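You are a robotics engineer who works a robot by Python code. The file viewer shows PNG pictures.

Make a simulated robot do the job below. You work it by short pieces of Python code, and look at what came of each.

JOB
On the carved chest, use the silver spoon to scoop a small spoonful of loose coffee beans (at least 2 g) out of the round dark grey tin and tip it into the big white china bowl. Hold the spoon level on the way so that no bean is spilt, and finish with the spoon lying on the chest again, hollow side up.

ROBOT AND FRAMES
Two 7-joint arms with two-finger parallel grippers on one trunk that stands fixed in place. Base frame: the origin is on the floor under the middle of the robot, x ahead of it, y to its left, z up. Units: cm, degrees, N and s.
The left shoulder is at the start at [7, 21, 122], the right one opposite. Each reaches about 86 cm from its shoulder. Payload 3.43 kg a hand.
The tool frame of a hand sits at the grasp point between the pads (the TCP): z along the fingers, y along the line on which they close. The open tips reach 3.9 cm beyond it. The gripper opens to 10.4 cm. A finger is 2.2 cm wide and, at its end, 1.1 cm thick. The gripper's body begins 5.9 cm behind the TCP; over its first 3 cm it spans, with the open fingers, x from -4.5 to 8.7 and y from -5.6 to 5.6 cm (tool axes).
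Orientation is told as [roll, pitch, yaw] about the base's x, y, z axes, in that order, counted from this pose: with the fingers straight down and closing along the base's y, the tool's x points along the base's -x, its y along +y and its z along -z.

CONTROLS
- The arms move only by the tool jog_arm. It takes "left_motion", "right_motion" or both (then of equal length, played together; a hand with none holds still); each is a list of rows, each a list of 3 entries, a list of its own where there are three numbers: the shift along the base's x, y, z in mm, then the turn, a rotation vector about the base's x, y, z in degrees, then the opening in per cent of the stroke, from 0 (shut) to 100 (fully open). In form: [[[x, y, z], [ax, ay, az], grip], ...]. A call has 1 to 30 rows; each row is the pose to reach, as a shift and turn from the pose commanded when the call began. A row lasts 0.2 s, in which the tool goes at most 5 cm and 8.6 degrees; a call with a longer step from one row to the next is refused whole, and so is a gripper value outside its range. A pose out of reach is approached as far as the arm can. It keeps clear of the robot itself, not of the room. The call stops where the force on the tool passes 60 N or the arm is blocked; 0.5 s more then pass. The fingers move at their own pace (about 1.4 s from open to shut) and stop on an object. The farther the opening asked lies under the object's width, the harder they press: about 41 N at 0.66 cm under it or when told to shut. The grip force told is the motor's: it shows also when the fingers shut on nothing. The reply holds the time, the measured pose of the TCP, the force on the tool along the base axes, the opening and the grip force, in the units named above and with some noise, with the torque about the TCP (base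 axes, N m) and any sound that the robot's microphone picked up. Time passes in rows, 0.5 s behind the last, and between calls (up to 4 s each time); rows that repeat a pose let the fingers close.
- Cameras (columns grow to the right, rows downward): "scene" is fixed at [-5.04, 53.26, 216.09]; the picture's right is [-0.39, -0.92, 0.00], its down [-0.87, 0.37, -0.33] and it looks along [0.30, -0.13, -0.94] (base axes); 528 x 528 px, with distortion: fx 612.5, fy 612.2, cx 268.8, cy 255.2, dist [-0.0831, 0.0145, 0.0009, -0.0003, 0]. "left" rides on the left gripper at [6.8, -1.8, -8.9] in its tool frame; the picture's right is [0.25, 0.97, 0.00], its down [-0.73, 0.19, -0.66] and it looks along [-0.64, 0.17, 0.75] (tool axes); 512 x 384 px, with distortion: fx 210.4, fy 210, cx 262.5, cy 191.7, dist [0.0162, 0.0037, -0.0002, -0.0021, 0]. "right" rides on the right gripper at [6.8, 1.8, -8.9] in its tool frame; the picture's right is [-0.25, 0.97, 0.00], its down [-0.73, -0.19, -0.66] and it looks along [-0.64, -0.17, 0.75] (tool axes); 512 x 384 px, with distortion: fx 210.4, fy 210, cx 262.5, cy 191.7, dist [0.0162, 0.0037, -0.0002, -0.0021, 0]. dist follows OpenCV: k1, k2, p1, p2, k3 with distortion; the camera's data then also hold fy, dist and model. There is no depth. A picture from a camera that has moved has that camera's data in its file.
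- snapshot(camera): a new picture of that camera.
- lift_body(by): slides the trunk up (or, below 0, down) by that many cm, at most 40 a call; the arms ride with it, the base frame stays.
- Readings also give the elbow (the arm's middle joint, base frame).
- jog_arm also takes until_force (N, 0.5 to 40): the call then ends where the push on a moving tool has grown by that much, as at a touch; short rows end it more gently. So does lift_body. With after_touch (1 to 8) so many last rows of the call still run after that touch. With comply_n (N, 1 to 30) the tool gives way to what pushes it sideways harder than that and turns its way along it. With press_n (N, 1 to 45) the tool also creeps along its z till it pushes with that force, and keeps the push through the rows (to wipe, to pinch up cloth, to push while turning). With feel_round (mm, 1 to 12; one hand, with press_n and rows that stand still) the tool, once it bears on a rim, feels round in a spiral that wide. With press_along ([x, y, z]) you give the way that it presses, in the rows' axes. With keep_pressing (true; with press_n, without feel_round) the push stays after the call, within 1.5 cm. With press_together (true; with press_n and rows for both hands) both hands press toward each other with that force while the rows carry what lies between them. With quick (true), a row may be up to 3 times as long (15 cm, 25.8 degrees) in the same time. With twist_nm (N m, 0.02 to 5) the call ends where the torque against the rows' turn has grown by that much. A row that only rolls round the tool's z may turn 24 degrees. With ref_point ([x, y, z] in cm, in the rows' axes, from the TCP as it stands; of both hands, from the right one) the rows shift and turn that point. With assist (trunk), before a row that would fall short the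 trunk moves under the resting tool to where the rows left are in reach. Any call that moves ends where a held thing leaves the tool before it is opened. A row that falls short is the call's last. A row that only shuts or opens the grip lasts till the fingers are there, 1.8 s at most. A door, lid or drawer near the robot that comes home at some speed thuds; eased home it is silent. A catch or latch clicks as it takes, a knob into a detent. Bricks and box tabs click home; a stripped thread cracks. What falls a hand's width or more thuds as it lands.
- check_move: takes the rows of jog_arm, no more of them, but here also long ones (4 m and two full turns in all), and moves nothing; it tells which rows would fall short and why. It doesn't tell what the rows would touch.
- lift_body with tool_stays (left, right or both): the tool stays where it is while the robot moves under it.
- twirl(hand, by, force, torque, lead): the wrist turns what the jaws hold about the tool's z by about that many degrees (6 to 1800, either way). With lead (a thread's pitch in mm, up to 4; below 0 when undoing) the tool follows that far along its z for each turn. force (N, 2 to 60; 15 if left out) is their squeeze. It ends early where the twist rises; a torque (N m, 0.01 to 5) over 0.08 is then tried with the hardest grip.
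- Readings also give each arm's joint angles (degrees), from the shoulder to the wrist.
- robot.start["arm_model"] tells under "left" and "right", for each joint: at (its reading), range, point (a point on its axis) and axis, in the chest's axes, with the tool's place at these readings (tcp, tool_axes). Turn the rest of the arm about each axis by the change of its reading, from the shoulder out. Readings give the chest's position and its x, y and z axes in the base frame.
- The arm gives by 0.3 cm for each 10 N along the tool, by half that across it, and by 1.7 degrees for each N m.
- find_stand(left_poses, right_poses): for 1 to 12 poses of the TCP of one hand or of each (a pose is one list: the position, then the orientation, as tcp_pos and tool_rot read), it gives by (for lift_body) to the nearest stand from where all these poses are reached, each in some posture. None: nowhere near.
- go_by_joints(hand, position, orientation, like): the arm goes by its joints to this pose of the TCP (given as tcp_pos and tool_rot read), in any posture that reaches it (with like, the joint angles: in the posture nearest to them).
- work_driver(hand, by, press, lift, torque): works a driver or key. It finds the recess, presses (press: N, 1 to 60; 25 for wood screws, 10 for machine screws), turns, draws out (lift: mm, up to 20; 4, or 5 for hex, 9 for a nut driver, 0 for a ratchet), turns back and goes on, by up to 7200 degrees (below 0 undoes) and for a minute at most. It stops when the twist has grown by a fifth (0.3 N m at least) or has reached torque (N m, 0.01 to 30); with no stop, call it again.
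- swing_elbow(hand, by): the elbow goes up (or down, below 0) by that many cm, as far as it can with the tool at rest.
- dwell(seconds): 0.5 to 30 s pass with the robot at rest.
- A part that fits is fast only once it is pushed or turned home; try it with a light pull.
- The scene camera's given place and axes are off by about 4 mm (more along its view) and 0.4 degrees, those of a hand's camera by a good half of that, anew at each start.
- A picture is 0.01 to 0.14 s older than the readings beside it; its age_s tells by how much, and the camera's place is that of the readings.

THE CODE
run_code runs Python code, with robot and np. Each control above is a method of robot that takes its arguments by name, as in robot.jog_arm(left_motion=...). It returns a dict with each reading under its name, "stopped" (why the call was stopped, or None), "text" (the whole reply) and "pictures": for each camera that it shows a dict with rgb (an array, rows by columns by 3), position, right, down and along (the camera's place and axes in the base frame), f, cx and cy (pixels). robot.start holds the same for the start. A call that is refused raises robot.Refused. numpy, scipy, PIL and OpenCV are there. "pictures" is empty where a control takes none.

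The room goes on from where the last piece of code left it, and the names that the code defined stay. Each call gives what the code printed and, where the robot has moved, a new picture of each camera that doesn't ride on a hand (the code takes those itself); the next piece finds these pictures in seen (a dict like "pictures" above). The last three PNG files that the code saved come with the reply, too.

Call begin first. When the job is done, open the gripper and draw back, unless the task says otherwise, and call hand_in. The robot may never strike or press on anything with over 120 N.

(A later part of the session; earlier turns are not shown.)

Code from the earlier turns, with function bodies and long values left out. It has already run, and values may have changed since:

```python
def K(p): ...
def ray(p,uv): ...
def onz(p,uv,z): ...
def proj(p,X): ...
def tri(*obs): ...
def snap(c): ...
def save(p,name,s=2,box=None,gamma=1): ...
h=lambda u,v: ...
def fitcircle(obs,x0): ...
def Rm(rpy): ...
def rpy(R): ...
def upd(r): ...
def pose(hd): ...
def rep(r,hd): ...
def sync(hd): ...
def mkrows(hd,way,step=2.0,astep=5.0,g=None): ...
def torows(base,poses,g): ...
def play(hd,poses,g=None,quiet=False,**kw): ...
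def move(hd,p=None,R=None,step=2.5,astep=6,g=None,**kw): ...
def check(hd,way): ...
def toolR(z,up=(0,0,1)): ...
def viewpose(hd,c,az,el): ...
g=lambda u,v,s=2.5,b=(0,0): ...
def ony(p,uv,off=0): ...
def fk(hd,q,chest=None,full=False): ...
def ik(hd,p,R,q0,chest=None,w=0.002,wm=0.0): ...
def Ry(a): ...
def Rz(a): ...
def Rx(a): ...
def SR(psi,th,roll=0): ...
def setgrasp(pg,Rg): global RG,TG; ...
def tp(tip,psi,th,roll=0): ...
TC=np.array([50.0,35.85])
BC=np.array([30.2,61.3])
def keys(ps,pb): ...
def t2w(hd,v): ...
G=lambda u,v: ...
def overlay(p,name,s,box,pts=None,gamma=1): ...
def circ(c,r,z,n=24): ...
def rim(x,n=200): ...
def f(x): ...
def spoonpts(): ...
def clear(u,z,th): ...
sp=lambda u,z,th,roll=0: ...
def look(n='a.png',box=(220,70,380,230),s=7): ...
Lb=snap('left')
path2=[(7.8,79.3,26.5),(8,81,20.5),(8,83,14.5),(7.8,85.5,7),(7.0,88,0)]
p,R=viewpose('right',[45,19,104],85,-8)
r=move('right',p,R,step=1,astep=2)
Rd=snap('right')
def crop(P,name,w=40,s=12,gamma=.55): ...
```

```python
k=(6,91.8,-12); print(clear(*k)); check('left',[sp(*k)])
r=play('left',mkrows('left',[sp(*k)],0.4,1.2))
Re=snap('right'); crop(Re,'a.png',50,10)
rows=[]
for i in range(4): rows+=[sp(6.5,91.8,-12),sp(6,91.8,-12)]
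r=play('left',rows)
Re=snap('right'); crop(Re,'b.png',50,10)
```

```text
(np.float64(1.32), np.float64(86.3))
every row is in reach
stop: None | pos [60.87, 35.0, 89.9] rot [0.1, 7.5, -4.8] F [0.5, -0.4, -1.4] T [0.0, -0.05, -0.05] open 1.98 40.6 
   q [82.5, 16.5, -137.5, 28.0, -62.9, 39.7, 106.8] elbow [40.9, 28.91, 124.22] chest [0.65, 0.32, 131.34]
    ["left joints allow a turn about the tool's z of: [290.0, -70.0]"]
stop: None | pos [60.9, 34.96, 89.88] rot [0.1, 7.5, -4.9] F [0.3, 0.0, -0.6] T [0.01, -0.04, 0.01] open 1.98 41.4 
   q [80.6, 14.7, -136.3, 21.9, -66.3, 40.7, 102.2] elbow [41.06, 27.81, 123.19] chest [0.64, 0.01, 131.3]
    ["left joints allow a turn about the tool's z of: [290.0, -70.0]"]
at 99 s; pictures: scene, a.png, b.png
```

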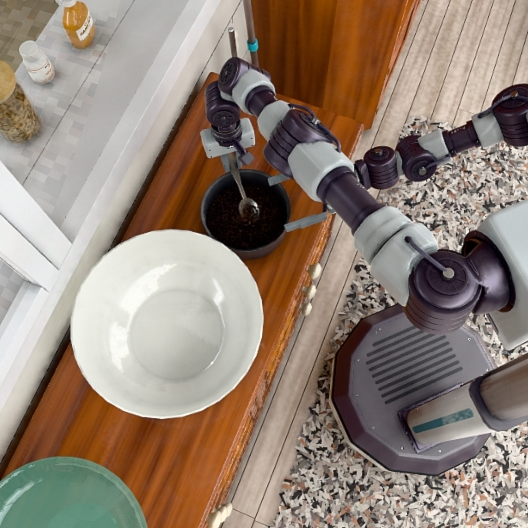

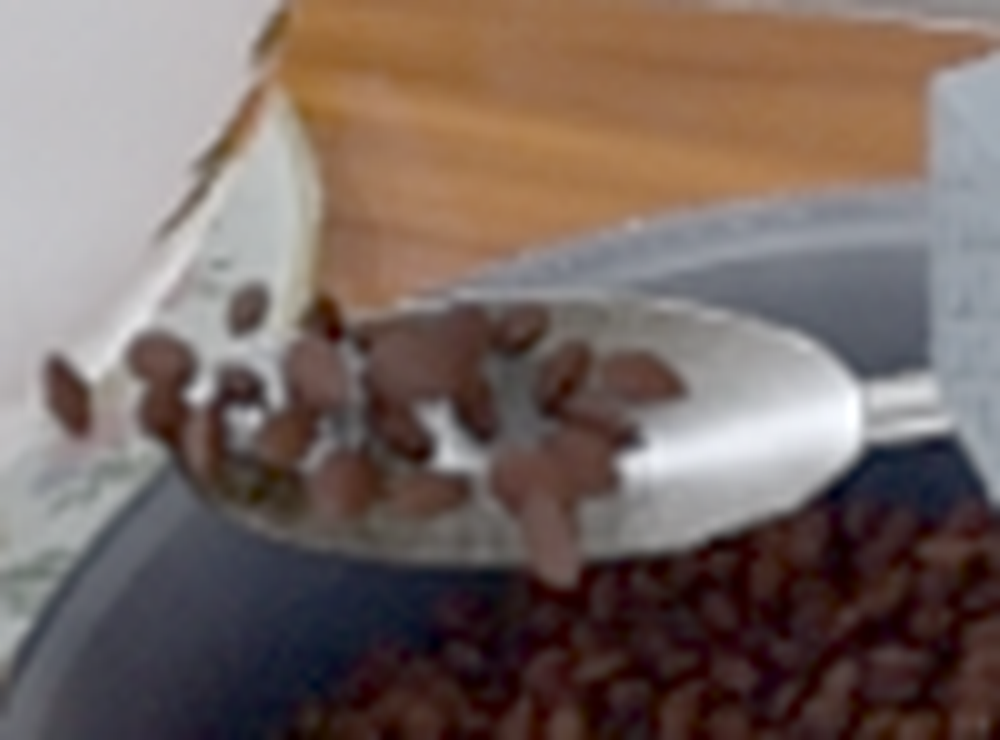

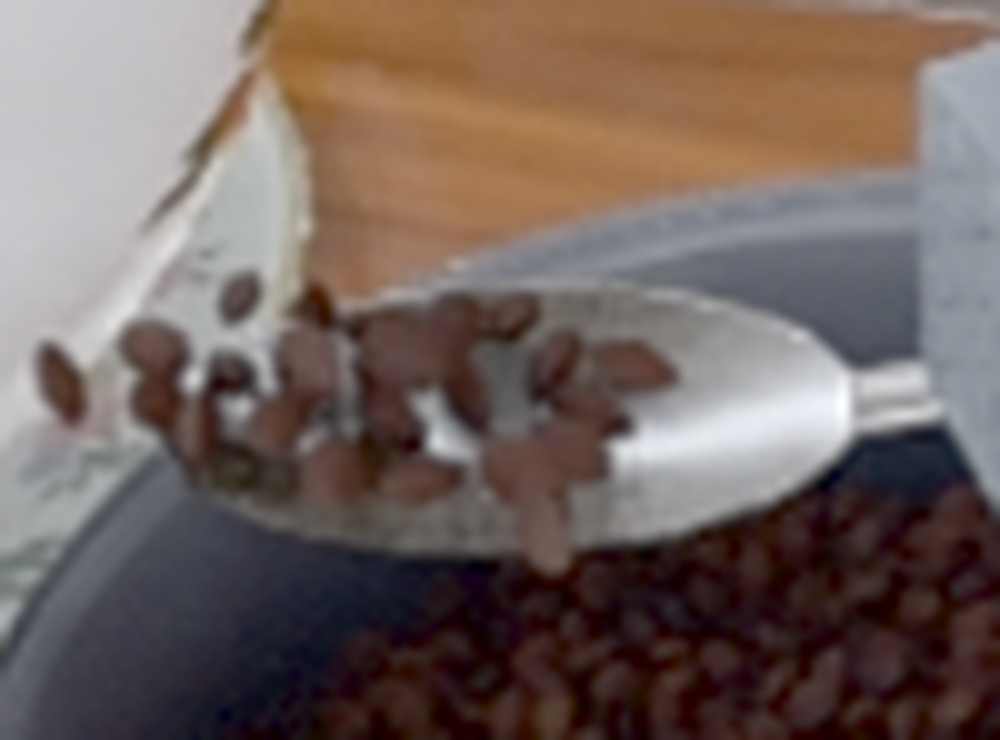

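```python
r=play('left',mkrows('left',[sp(5,89,0)],0.5,1.5),quiet=True)
p,R=viewpose('right',[42,8,107],80,-5)
r=move('right',p,R,step=1,astep=2,quiet=True)
r=play('left',mkrows('left',[sp(4,85.5,15),sp(1,83,30)],0.5,1.5),quiet=True)
PS=147; av=np.array([np.cos(np.radians(PS)),np.sin(np.radians(PS))])
path=[(-2.5,82,46),(-1.3,79.2,46),(1,78.7,40.5),(4,78.7,33.5),(8,78.8,27)]
for k in path: print(k,clear(*k))
check('left',[sp(*k) for k in path])
r=play('left',mkrows('left',[sp(*path[0])],0.5,2))
Rb=look('a.png',(230,70,390,230))
```

```text
(-2.5, 82, 46) (np.float64(2.31), np.float64(81.93))
(-1.3, 79.2, 46) (np.float64(1.49), np.float64(79.13))
(1, 78.7, 40.5) (np.float64(1.44), np.float64(78.62))
(4, 78.7, 33.5) (np.float64(0.72), np.float64(78.62))
(8, 78.8, 27) (np.float64(1.11), np.float64(78.67))
every row is in reach
stop: None | pos [60.96, 28.67, 95.47] rot [-0.4, -50.7, -32.5] F [0.2, 0.2, -0.4] T [0.01, -0.02, 0.02] open 1.98 40.7 
   q [71.8, 59.9, -104.6, 93.4, -8.9, -5.9, 81.1] elbow [26.31, 49.95, 124.27] chest [0.45, 0.21, 131.57]
    ["left joints allow a turn about the tool's z of: [260.0, -100.0]"]
at 113 s; pictures: scene, a.png
```

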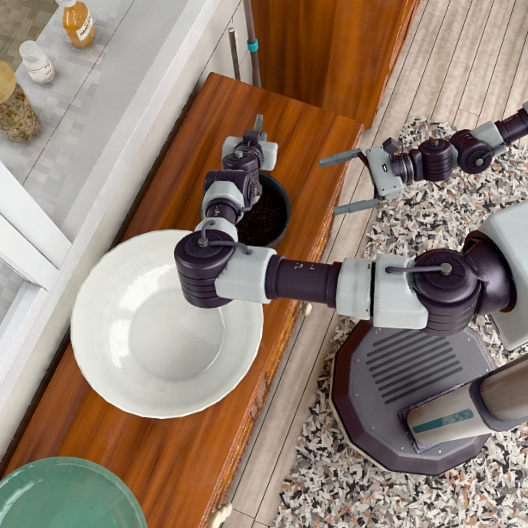

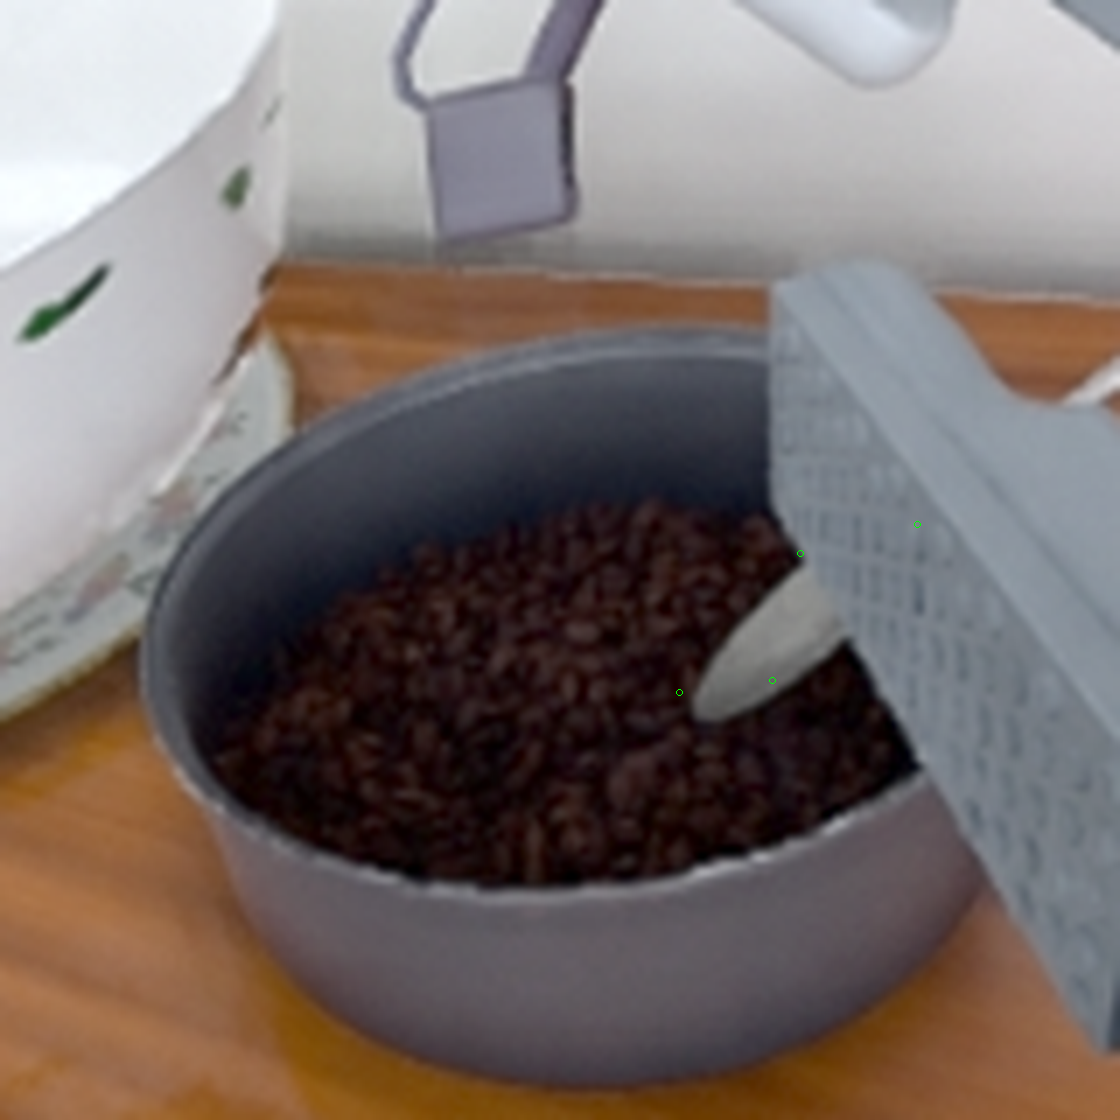

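```python
for k in [(-1.3,79.3,46),(1,78.85,40.5),(4,78.8,34)]:
    r=play('left',mkrows('left',[sp(*k)],0.35,1.2),until_force=3.5)
    if r['stopped']: break
Rb=look('a.png',(230,70,390,230))
Lb=snap('left'); save(Lb,'c.png',5,(170,0,350,220))
```

```text
stop: None | pos [59.8, 29.28, 92.81] rot [-0.4, -50.6, -32.5] F [0.2, 0.2, -0.4] T [0.02, 0.01, 0.01] open 1.98 40.5 
   q [68.0, 59.8, -104.9, 91.6, -5.4, -5.1, 79.0] elbow [25.34, 50.24, 122.96] chest [0.44, 0.22, 131.57]
    ["left joints allow a turn about the tool's z of: [260.0, -100.0]"]
stop: None | pos [59.03, 29.99, 91.22] rot [-0.1, -45.1, -33.1] F [0.6, 0.5, -1.0] T [-0.05, 0.01, 0.02] open 1.98 40.9 
   q [72.0, 58.8, -109.5, 91.3, -9.7, -5.6, 81.3] elbow [26.38, 50.07, 123.54] chest [0.49, 0.17, 131.25]
    ["left joints allow a turn about the tool's z of: [260.0, -100.0]"]
stop: None | pos [57.69, 30.93, 89.66] rot [-0.4, -38.6, -32.9] F [0.7, 0.6, -0.4] T [-0.07, -0.04, -0.01] open 1.98 41.2 
   q [73.5, 58.3, -110.2, 91.0, -16.7, -6.0, 83.0] elbow [27.06, 49.76, 123.81] chest [0.5, 0.18, 131.25]
    ["left joints allow a turn about the tool's z of: [270.0, -100.0]"]
at 119 s; pictures: scene, a.png, c.png
```

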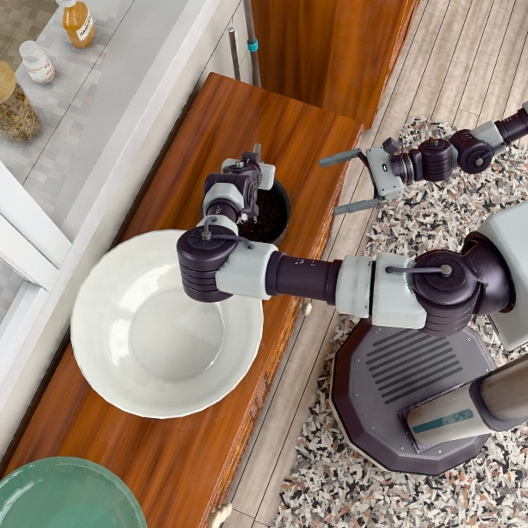

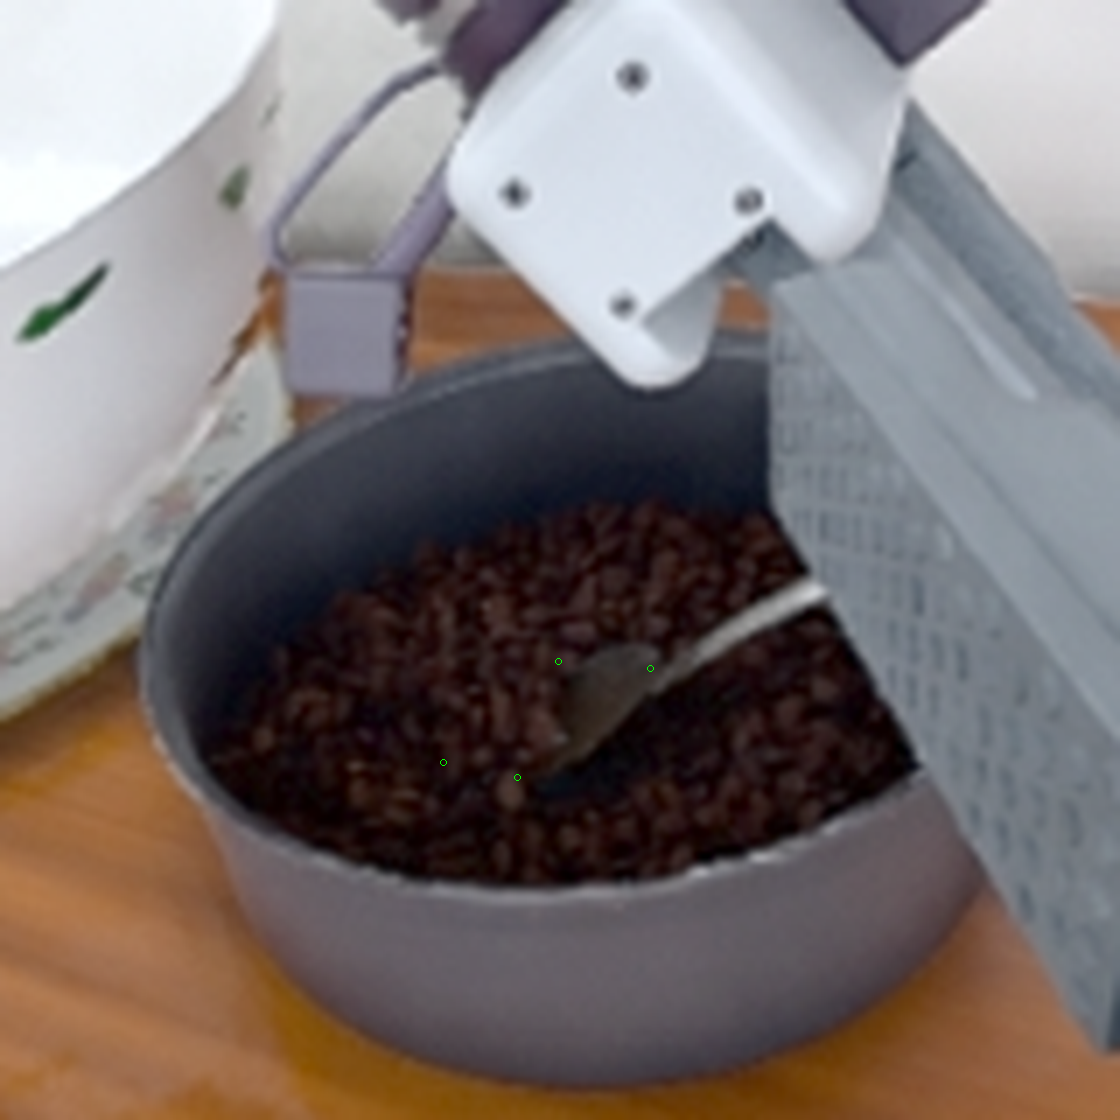

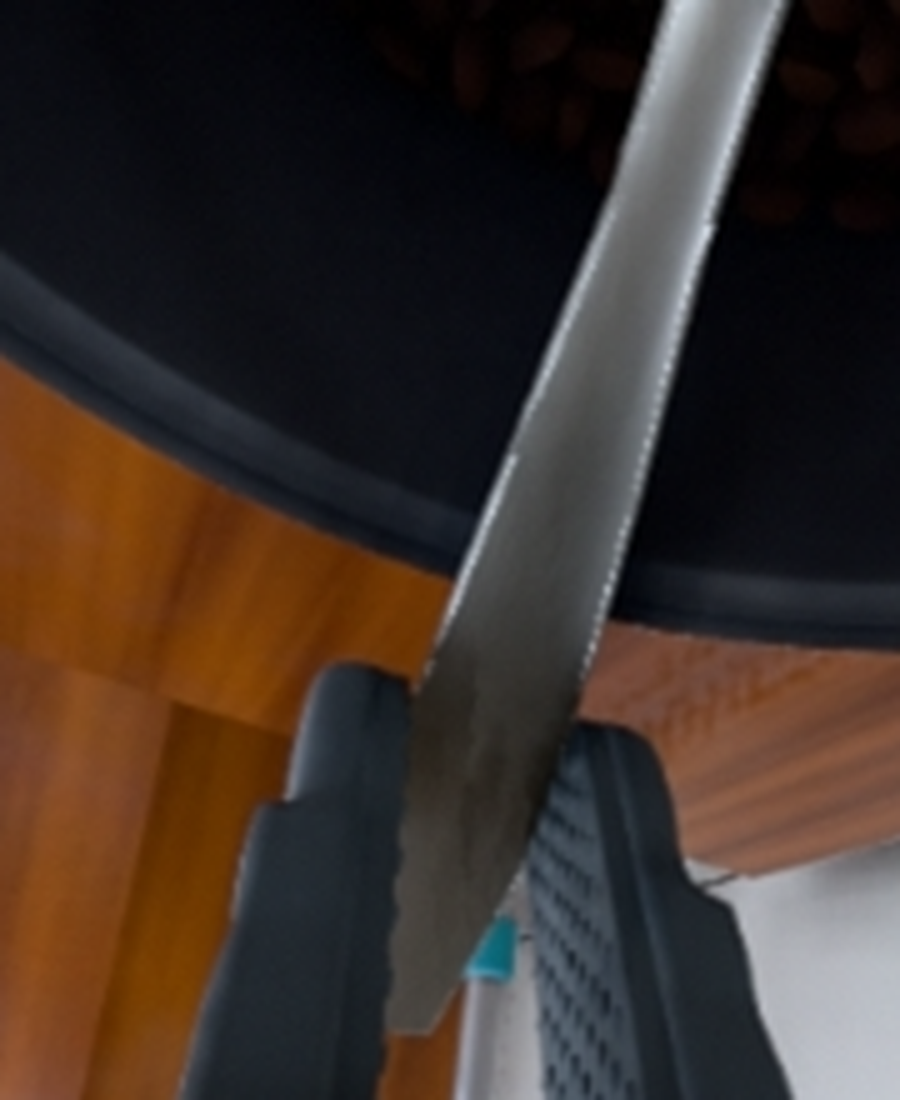

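```python
r=play('left',mkrows('left',[sp(8,78.9,26.5)],0.35,1.2),until_force=3.5)
Rb=look('a.png',(230,70,390,230))
if not r['stopped']:
    path2=[(8.3,81,20),(8.3,83,14),(8,85.5,6.5),(7.0,88.3,-1.5),(5,89,-2)]
    print([clear(*k)[0] for k in path2])
    r=play('left',mkrows('left',[sp(*k) for k in path2],0.4,1.3))
    Rc=look('b.png',(230,70,390,230))
Lb=snap('left'); save(Lb,'c.png',5,(170,0,350,220))
```

```text
stop: None | pos [55.43, 32.31, 88.05] rot [-0.1, -31.3, -33.1] F [0.5, -0.7, -0.9] T [-0.02, -0.03, -0.01] open 1.98 41.3 
   q [74.6, 58.0, -111.2, 90.9, -24.1, -6.8, 84.3] elbow [27.09, 49.56, 124.13] chest [0.5, 0.17, 131.25]
    ["left joints allow a turn about the tool's z of: [270.0, -90.0]"]
[np.float64(0.77), np.float64(0.56), np.float64(0.55), np.float64(0.85), np.float64(1.64)]
stop: None | pos [60.06, 29.32, 90.17] rot [-0.1, -2.7, -33.0] F [-0.4, 0.8, -1.6] T [-0.07, -0.03, 0.01] open 1.98 40.9 
   q [85.5, 30.2, -116.3, 62.1, -59.8, 9.2, 92.5] elbow [38.78, 36.73, 127.22] chest [0.57, 0.16, 131.31]
    ["left joints allow a turn about the tool's z of: [280.0, -90.0]"]
at 129 s; pictures: scene, a.png, b.png, c.png
```

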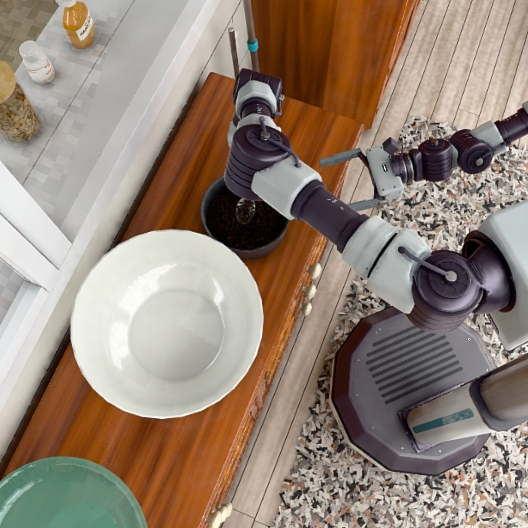

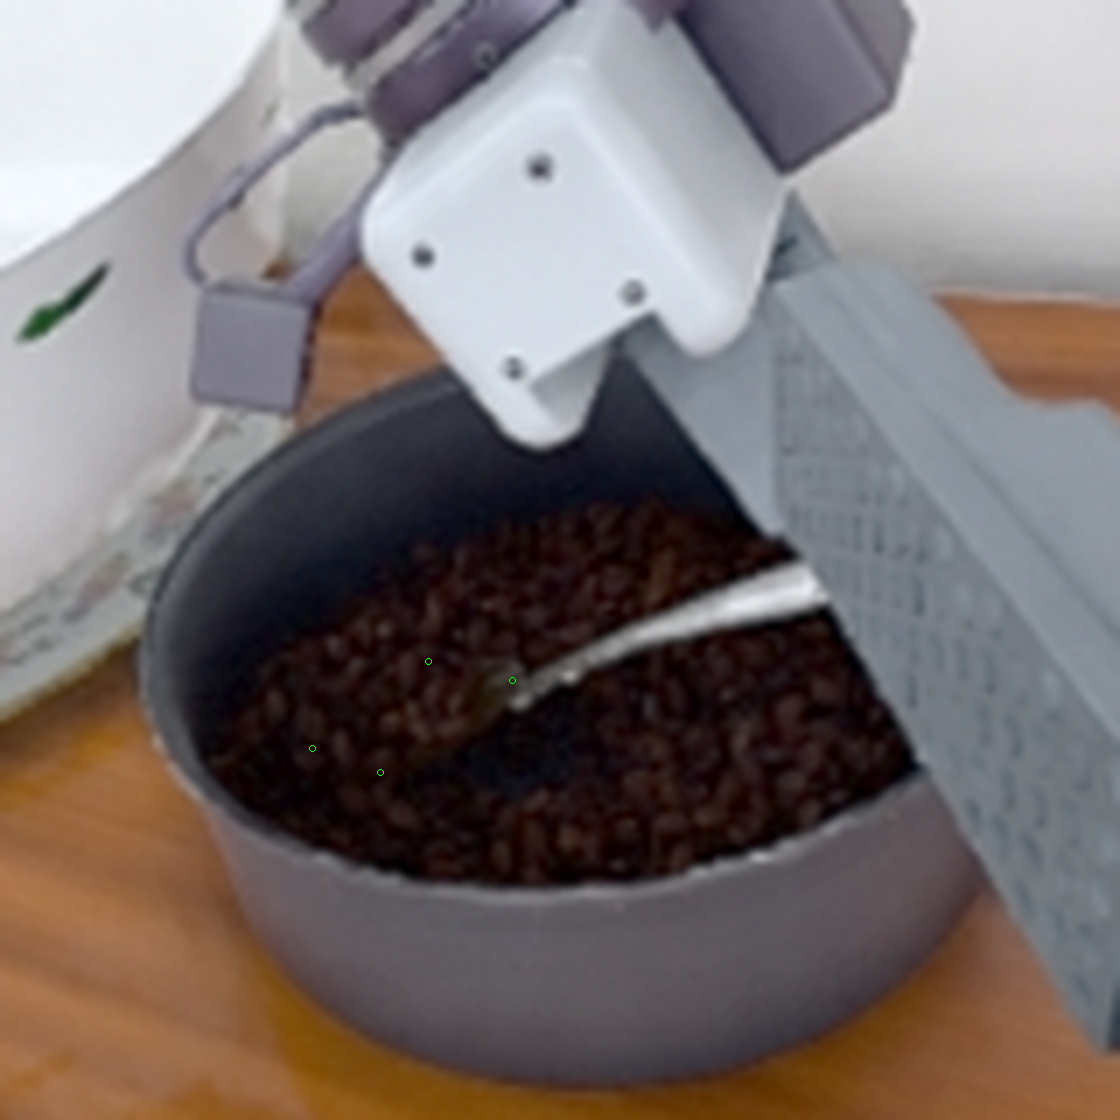

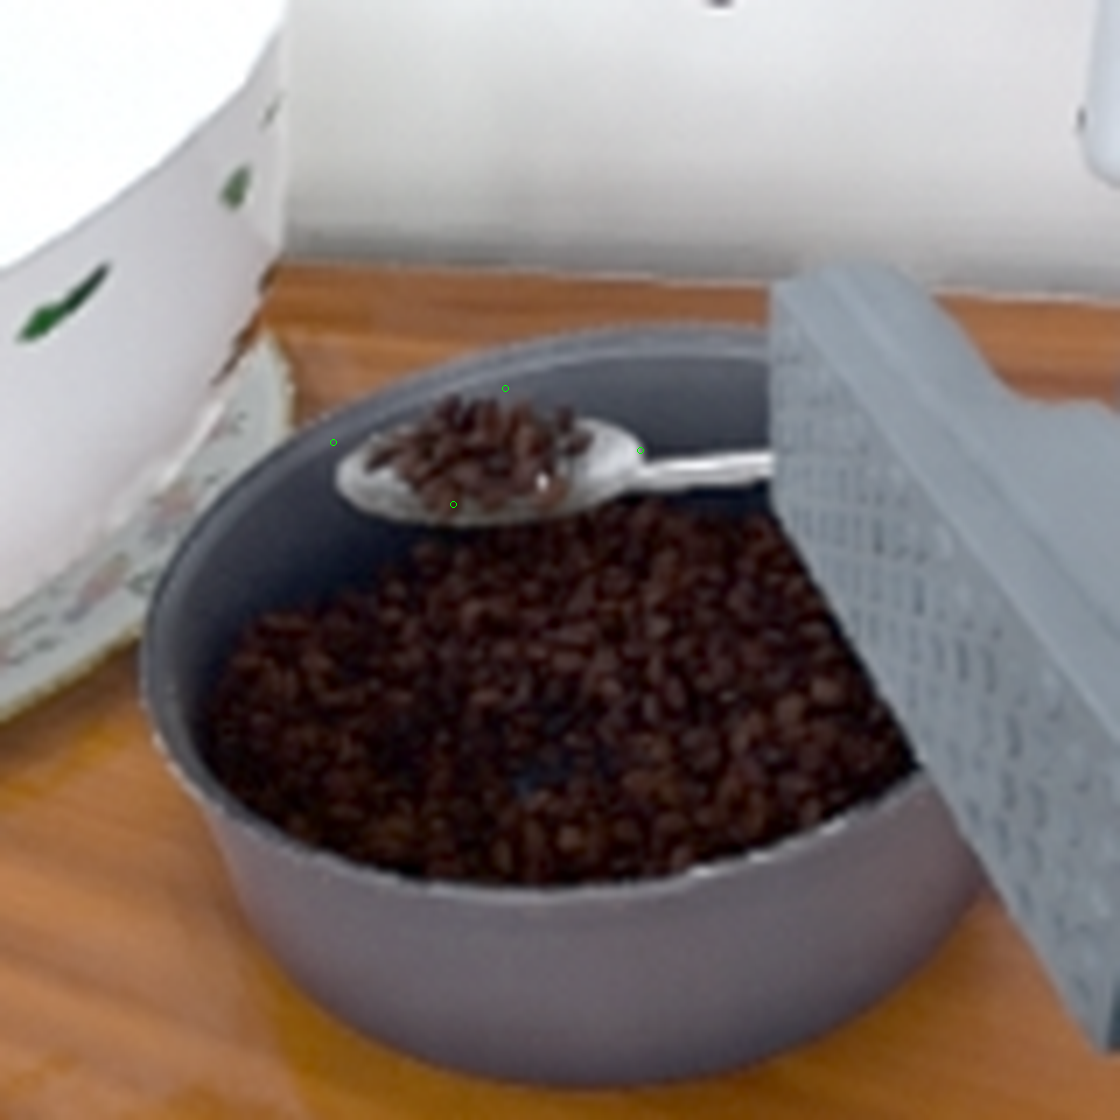

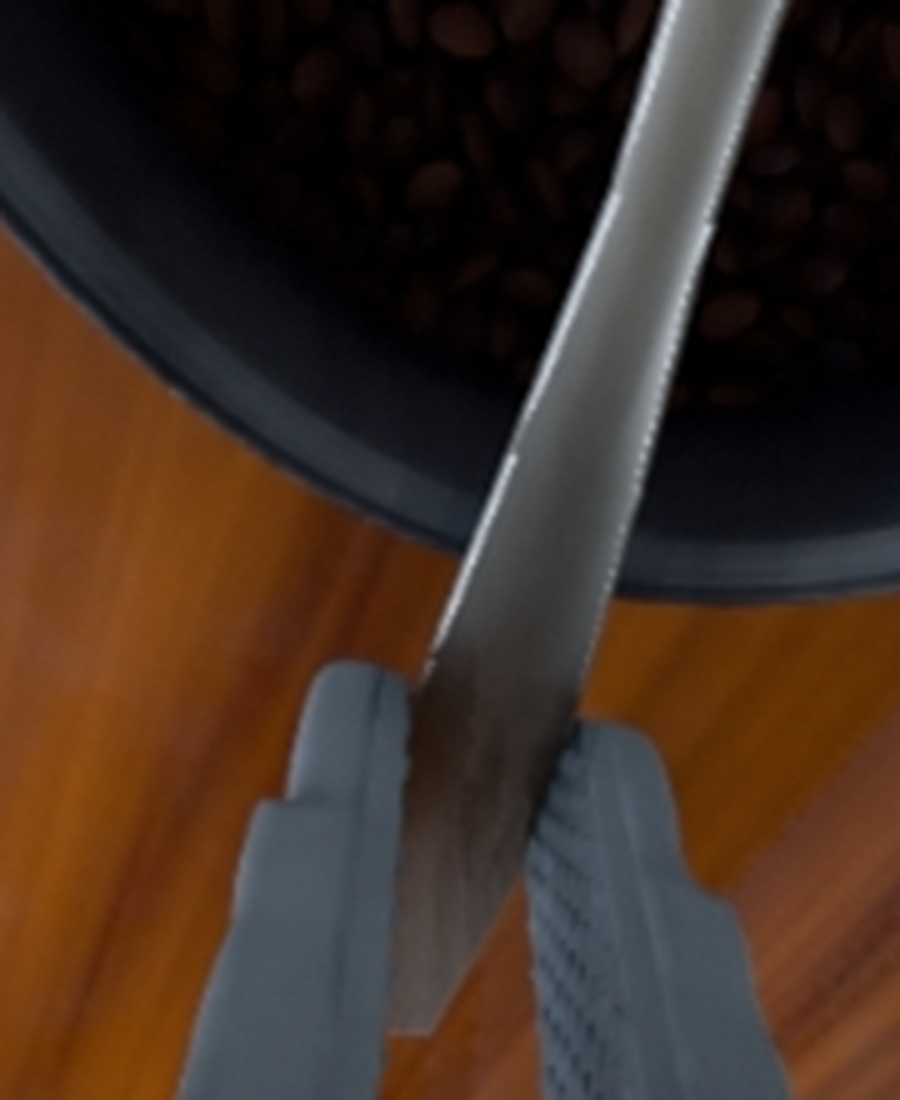

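```python
p,R=viewpose('right',[42,20,104],82,-8); print(p)
r=move('right',p,R,step=1,astep=2)
Rd=snap('right'); overlay(Rd,'a.png',2,(0,0,512,384),gamma=.7); crop(Rd,'b.png',45)
```

```text
[41.31 28.04 96.03]
stop: None | pos [41.13, 28.14, 96.19] rot [0.0, 82.0, -98.2] F [0.5, -0.4, 0.2] T [0.01, -0.02, -0.02] open 10.41 0.0 
   q [54.3, 2.1, -108.4, 81.5, 16.5, -1.0, -122.9] elbow [35.24, -19.36, 109.28] chest [0.58, 0.22, 131.35]
    ["right joints allow a turn about the tool's z of: [240.0, -70.0]"]
at 132 s; pictures: scene, a.png, b.png
```

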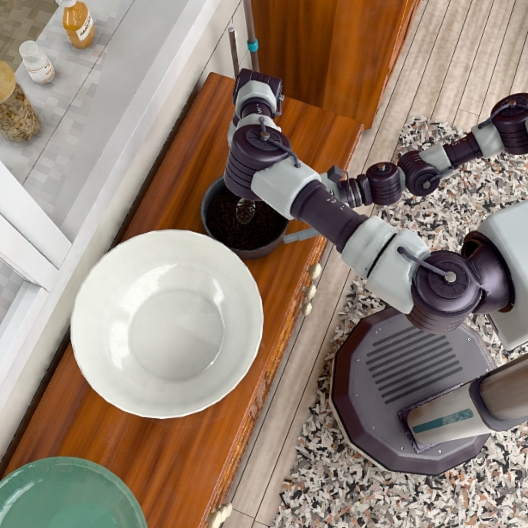

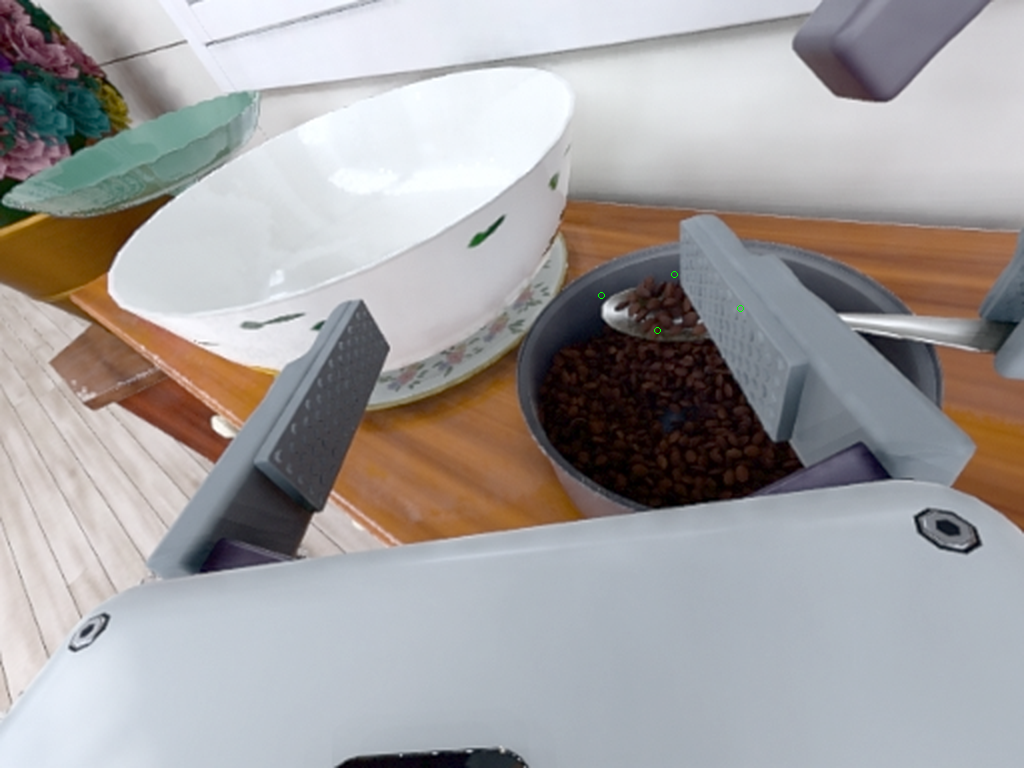

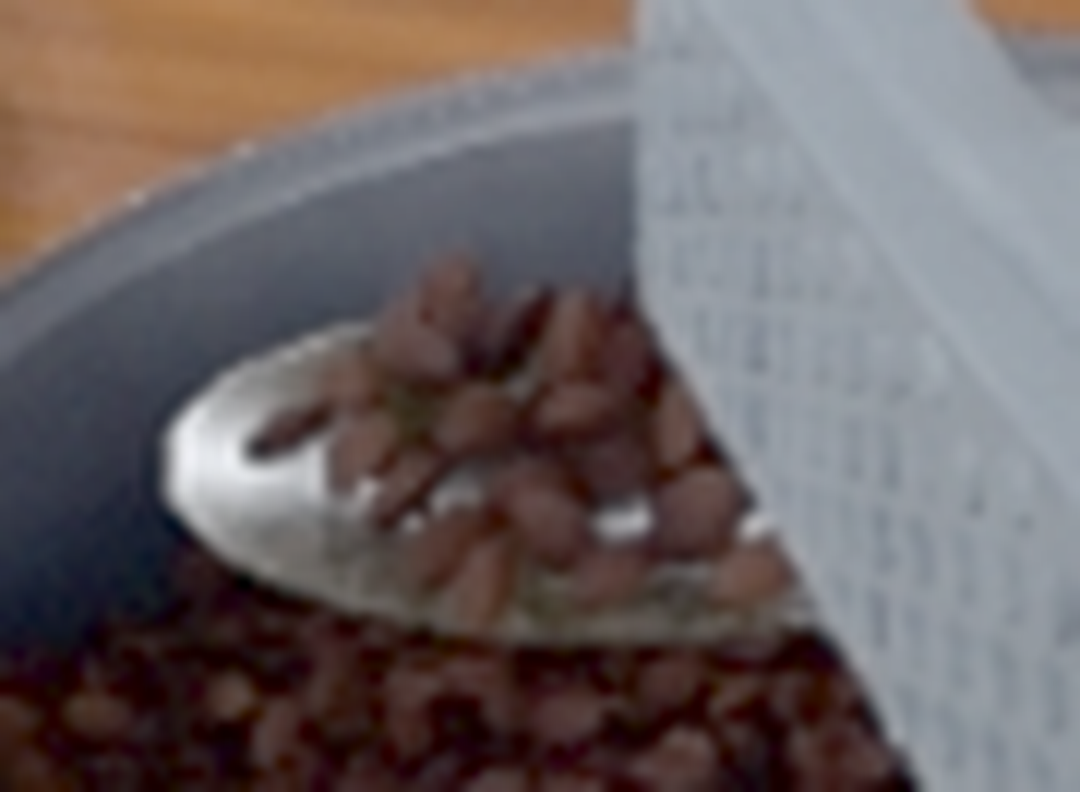

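```python
p,R=viewpose('right',[39,23,103],62,-10); print(p)
check('right',[(p,R)])
r=move('right',p,R,step=1,astep=2)
Re=snap('right'); overlay(Re,'a.png',2,(0,0,512,384),gamma=.7); crop(Re,'b.png',45)
```

```text
[40.97 30.54 94.76]
every row is in reach
stop: None | pos [40.91, 30.62, 94.93] rot [0.0, 79.9, -118.3] F [0.1, -0.5, 0.0] T [0.01, 0.01, -0.02] open 10.41 0.0 
   q [45.2, -4.5, -108.1, 81.3, 29.8, -23.8, -131.9] elbow [31.07, -15.41, 105.8] chest [0.59, 0.27, 131.37]
    ["right joints allow a turn about the tool's z of: [130.0, -70.0]"]
at 134 s; pictures: scene, a.png, b.png
```

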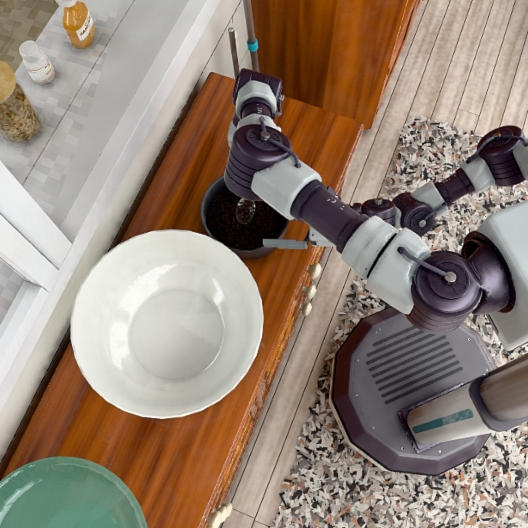

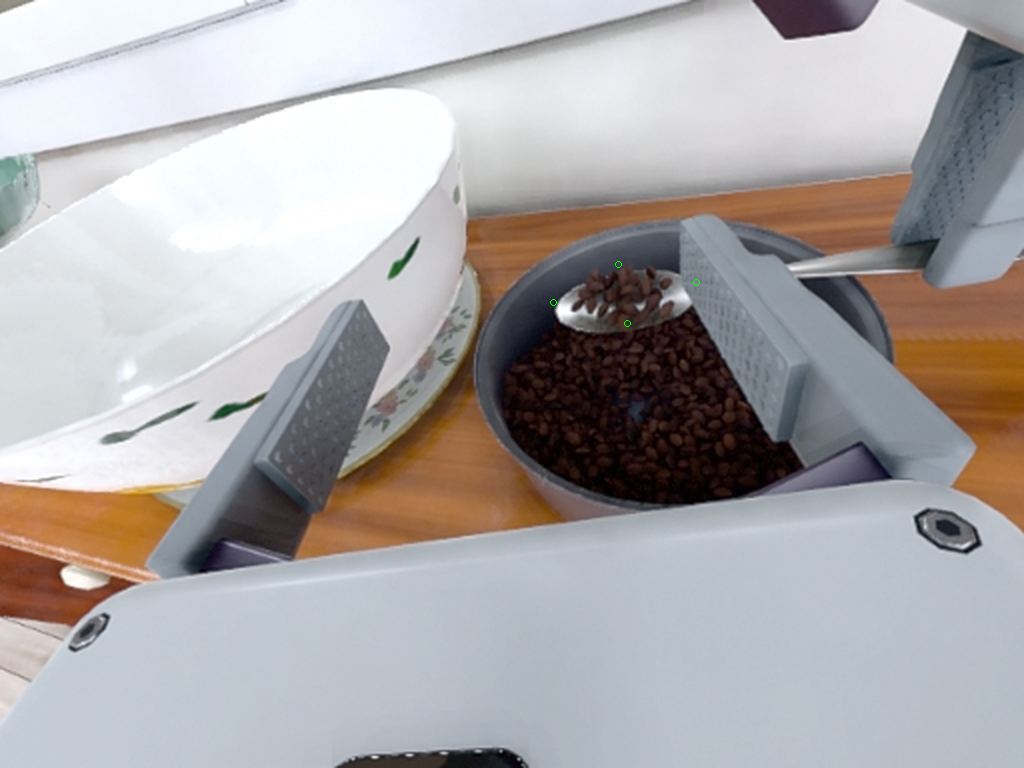

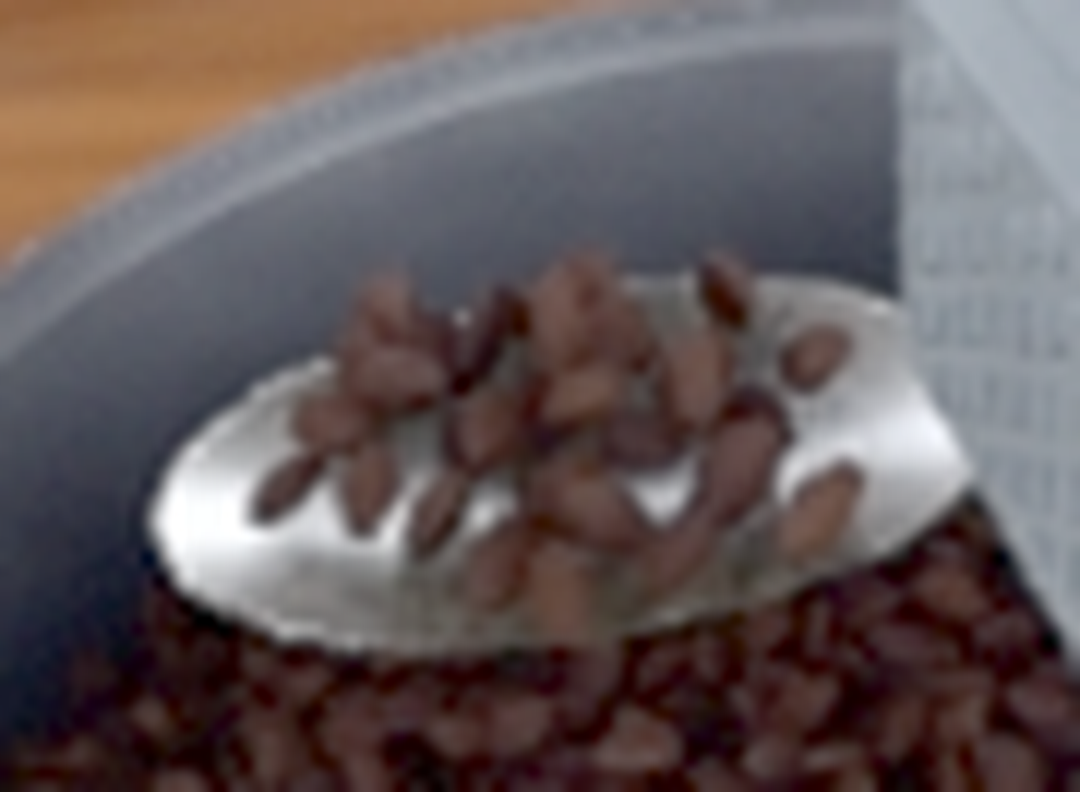

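```python
p,R=viewpose('right',[40,14,108],75,-5)
r=move('right',p,R,step=1,astep=2,quiet=True)
p,R=viewpose('right',[37,11,112],88,0)
r=move('right',p,R,step=1,astep=2)
def ease(a,b,n):
    out=[]
    for i in range(1,n+1):
        s=(1-np.cos(np.pi*i/n))/2
        k=np.array(a,float)*(1-s)+np.array(b,float)*s
        out.append(tp(k[:3],k[3],k[4]))
    return out
LV=-2.3
PB=150; bv=np.array([np.cos(np.radians(PB)),np.sin(np.radians(PB))])
k0=[*(TC+5*av),89,PS,-2]; k1=[*(TC+5*av),97.7,PS,LV]; k2=[*(BC+6*bv),97.7,PB,LV]; k3=[*(BC+6*bv),89,PB,LV]; k4=[*(BC+3*bv),84.5,PB,30]; k5=[*(BC+1*bv),83,PB,55]
check('left',ease(k0,k1,3)+ease(k1,k2,10)+ease(k2,k3,3)+ease(k3,k4,4)+ease(k4,k5,4))
r=play('left',ease(k0,k1,18))
Rf=snap('right'); overlay(Rf,'a.png',2,(0,0,512,384),gamma=.8); crop(Rf,'b.png',40)
```

```text
stop: None | pos [35.51, 19.99, 105.36] rot [-47.9, 89.7, -139.8] F [0.1, 0.8, -0.3] T [0.01, 0.01, -0.01] open 10.41 0.1 
   q [60.4, 17.0, -111.1, 108.9, 21.2, -2.4, -126.4] elbow [36.89, -28.77, 112.76] chest [0.63, 0.31, 131.34]
    ["right joints allow a turn about the tool's z of: [320.0, -50.0]"]
every row is in reach
stop: None | pos [60.06, 29.32, 98.78] rot [-0.2, -2.4, -33.0] F [0.2, 0.0, -0.4] T [-0.04, -0.07, 0.0] open 1.98 40.9 
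   q [96.2, 32.8, -117.0, 70.2, -66.7, 12.6, 96.0] elbow [38.02, 37.96, 133.09] chest [0.42, 0.29, 131.25]
    ["left joints allow a turn about the tool's z of: [280.0, -80.0]"]
at 143 s; pictures: scene, a.png, b.png
```

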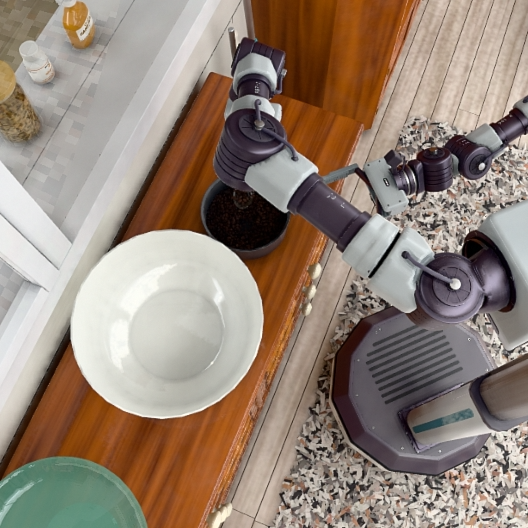

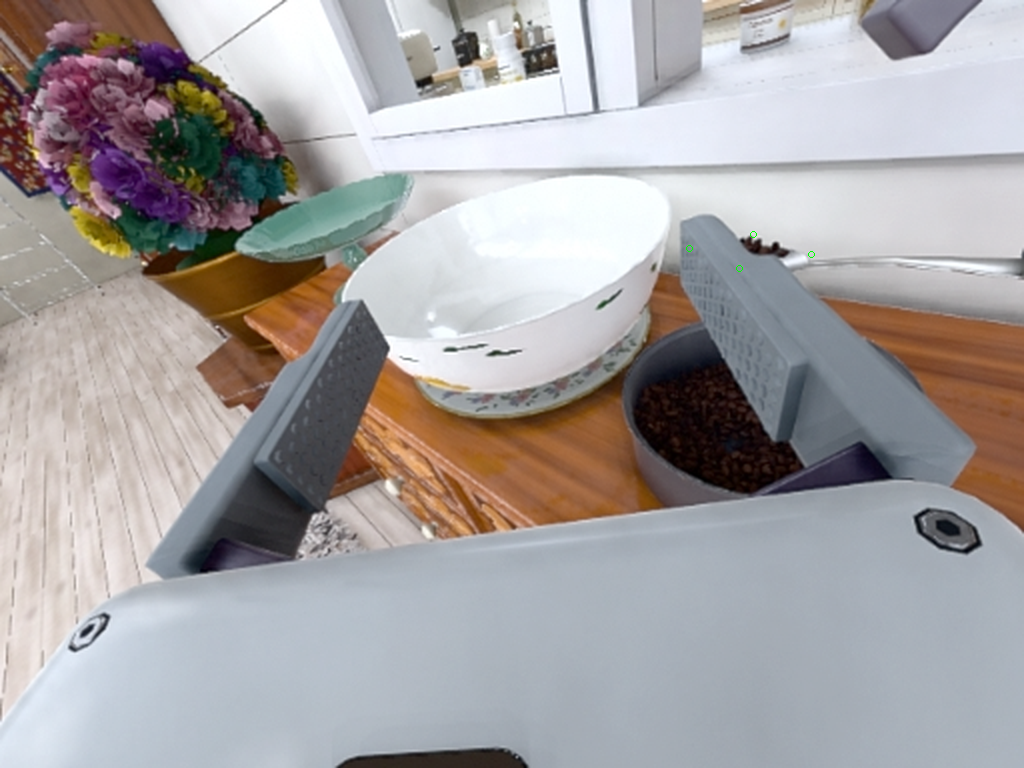

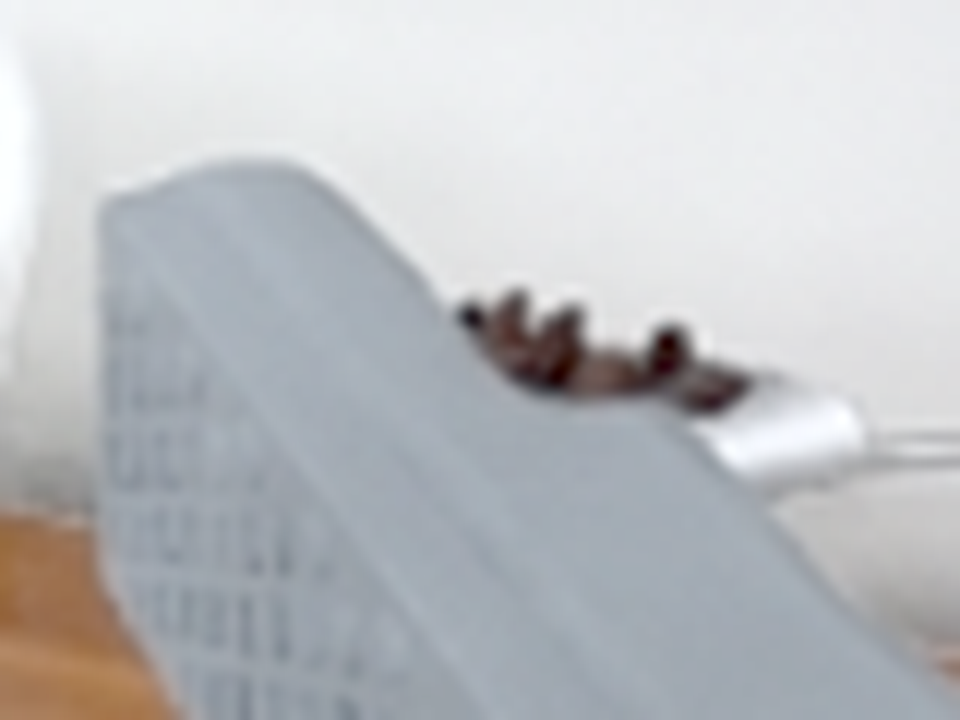

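```python
km=list(np.array(k1)*.45+np.array(k2)*.55)
r=play('left',ease(k1,km,30),until_force=5)
Rg_=snap('right'); overlay(Rg_,'a.png',5,(150,50,400,230),np.r_[spoonpts(),circ(BC,19.9,93.2)],gamma=1)
```

```text
stop: None | pos [48.75, 43.95, 98.67] rot [-0.1, -2.6, -31.5] F [-0.6, -0.7, -1.0] T [-0.05, -0.06, 0.02] open 1.98 41.1 
   q [99.7, 60.8, -117.2, 89.6, -68.7, 4.8, 87.1] elbow [26.45, 50.57, 132.68] chest [0.45, 0.26, 131.27]
    ["left joints allow a turn about the tool's z of: [260.0, -90.0]"]
at 151 s; pictures: scene, a.png
```

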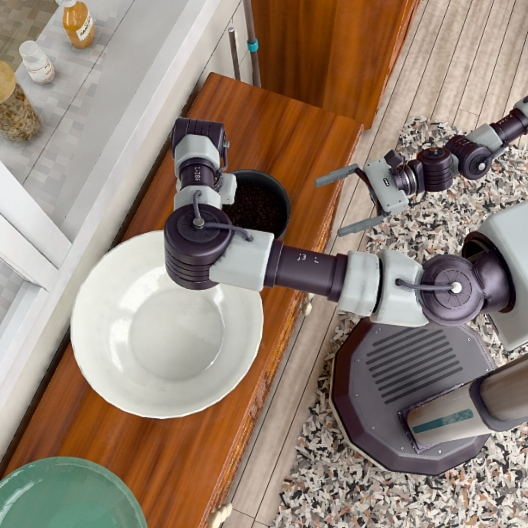

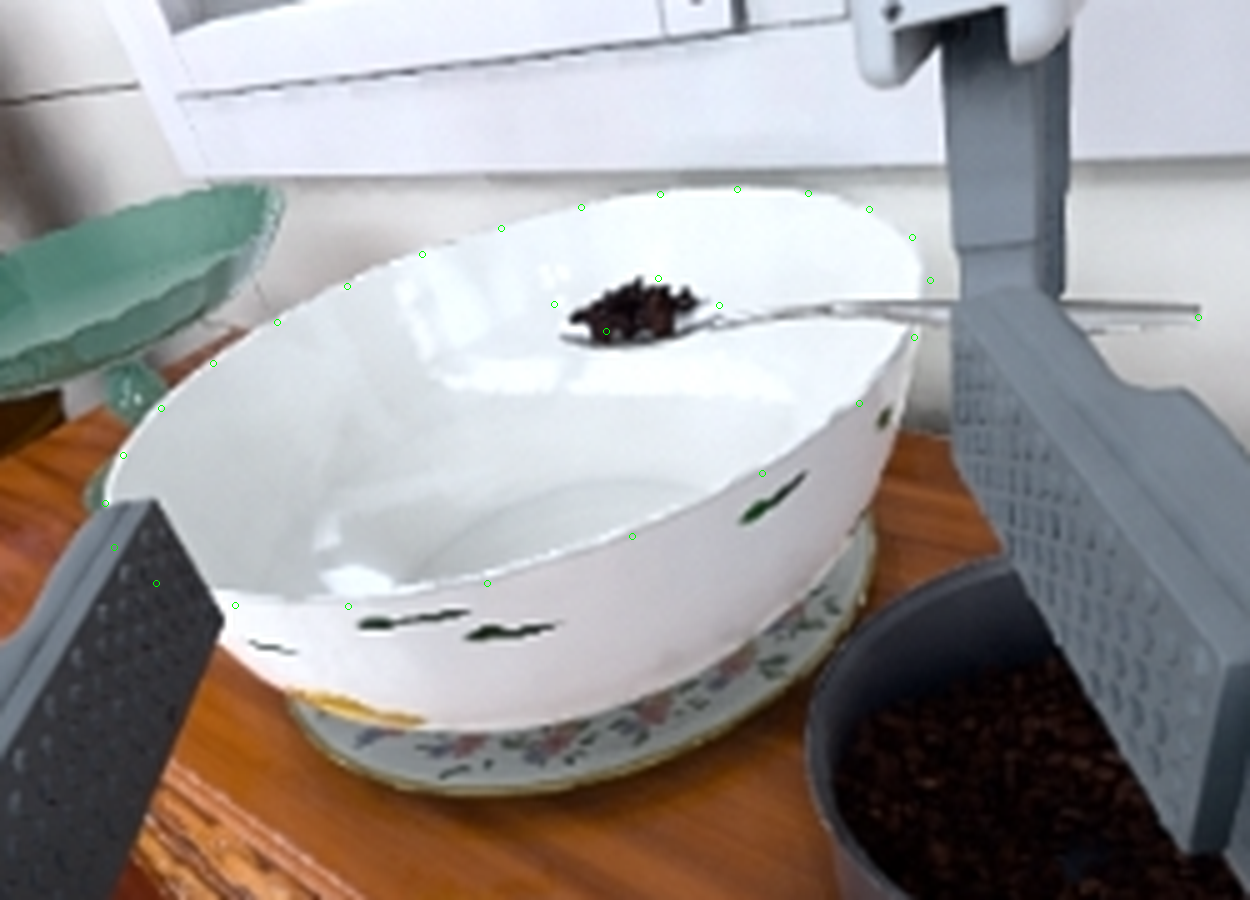

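```python
k2[4]=-3.5;k3[4]=-3.5;k3[2]=90.5
r=play('left',ease(km,k2,26),until_force=5)
if not r['stopped']:
    r=play('left',ease(k2,k3,18),until_force=4)
Rg_=snap('right'); overlay(Rg_,'a.png',5,(150,50,400,230))
Lb=snap('left'); save(Lb,'c.png',2)
```

```text
stop: None | pos [39.68, 55.8, 98.41] rot [-0.1, -1.2, -30.1] F [-0.3, -0.6, -0.7] T [-0.04, -0.07, -0.03] open 1.98 41.1 
   q [104.1, 78.0, -120.6, 87.1, -72.0, 4.0, 68.8] elbow [17.06, 55.16, 131.72] chest [0.6, 0.41, 131.39]
    ["left joints allow a turn about the tool's z of: [240.0, -100.0]"]
stop: None | pos [39.59, 55.81, 91.13] rot [-0.1, -1.2, -30.1] F [0.0, 0.2, -1.1] T [-0.03, -0.06, 0.02] open 1.98 40.9 
   q [91.3, 74.4, -122.1, 82.5, -58.0, 4.5, 69.1] elbow [18.92, 54.58, 129.69] chest [0.61, 0.41, 131.39]
    ["left joints allow a turn about the tool's z of: [240.0, -100.0]"]
at 163 s; pictures: scene, a.png, c.png
```

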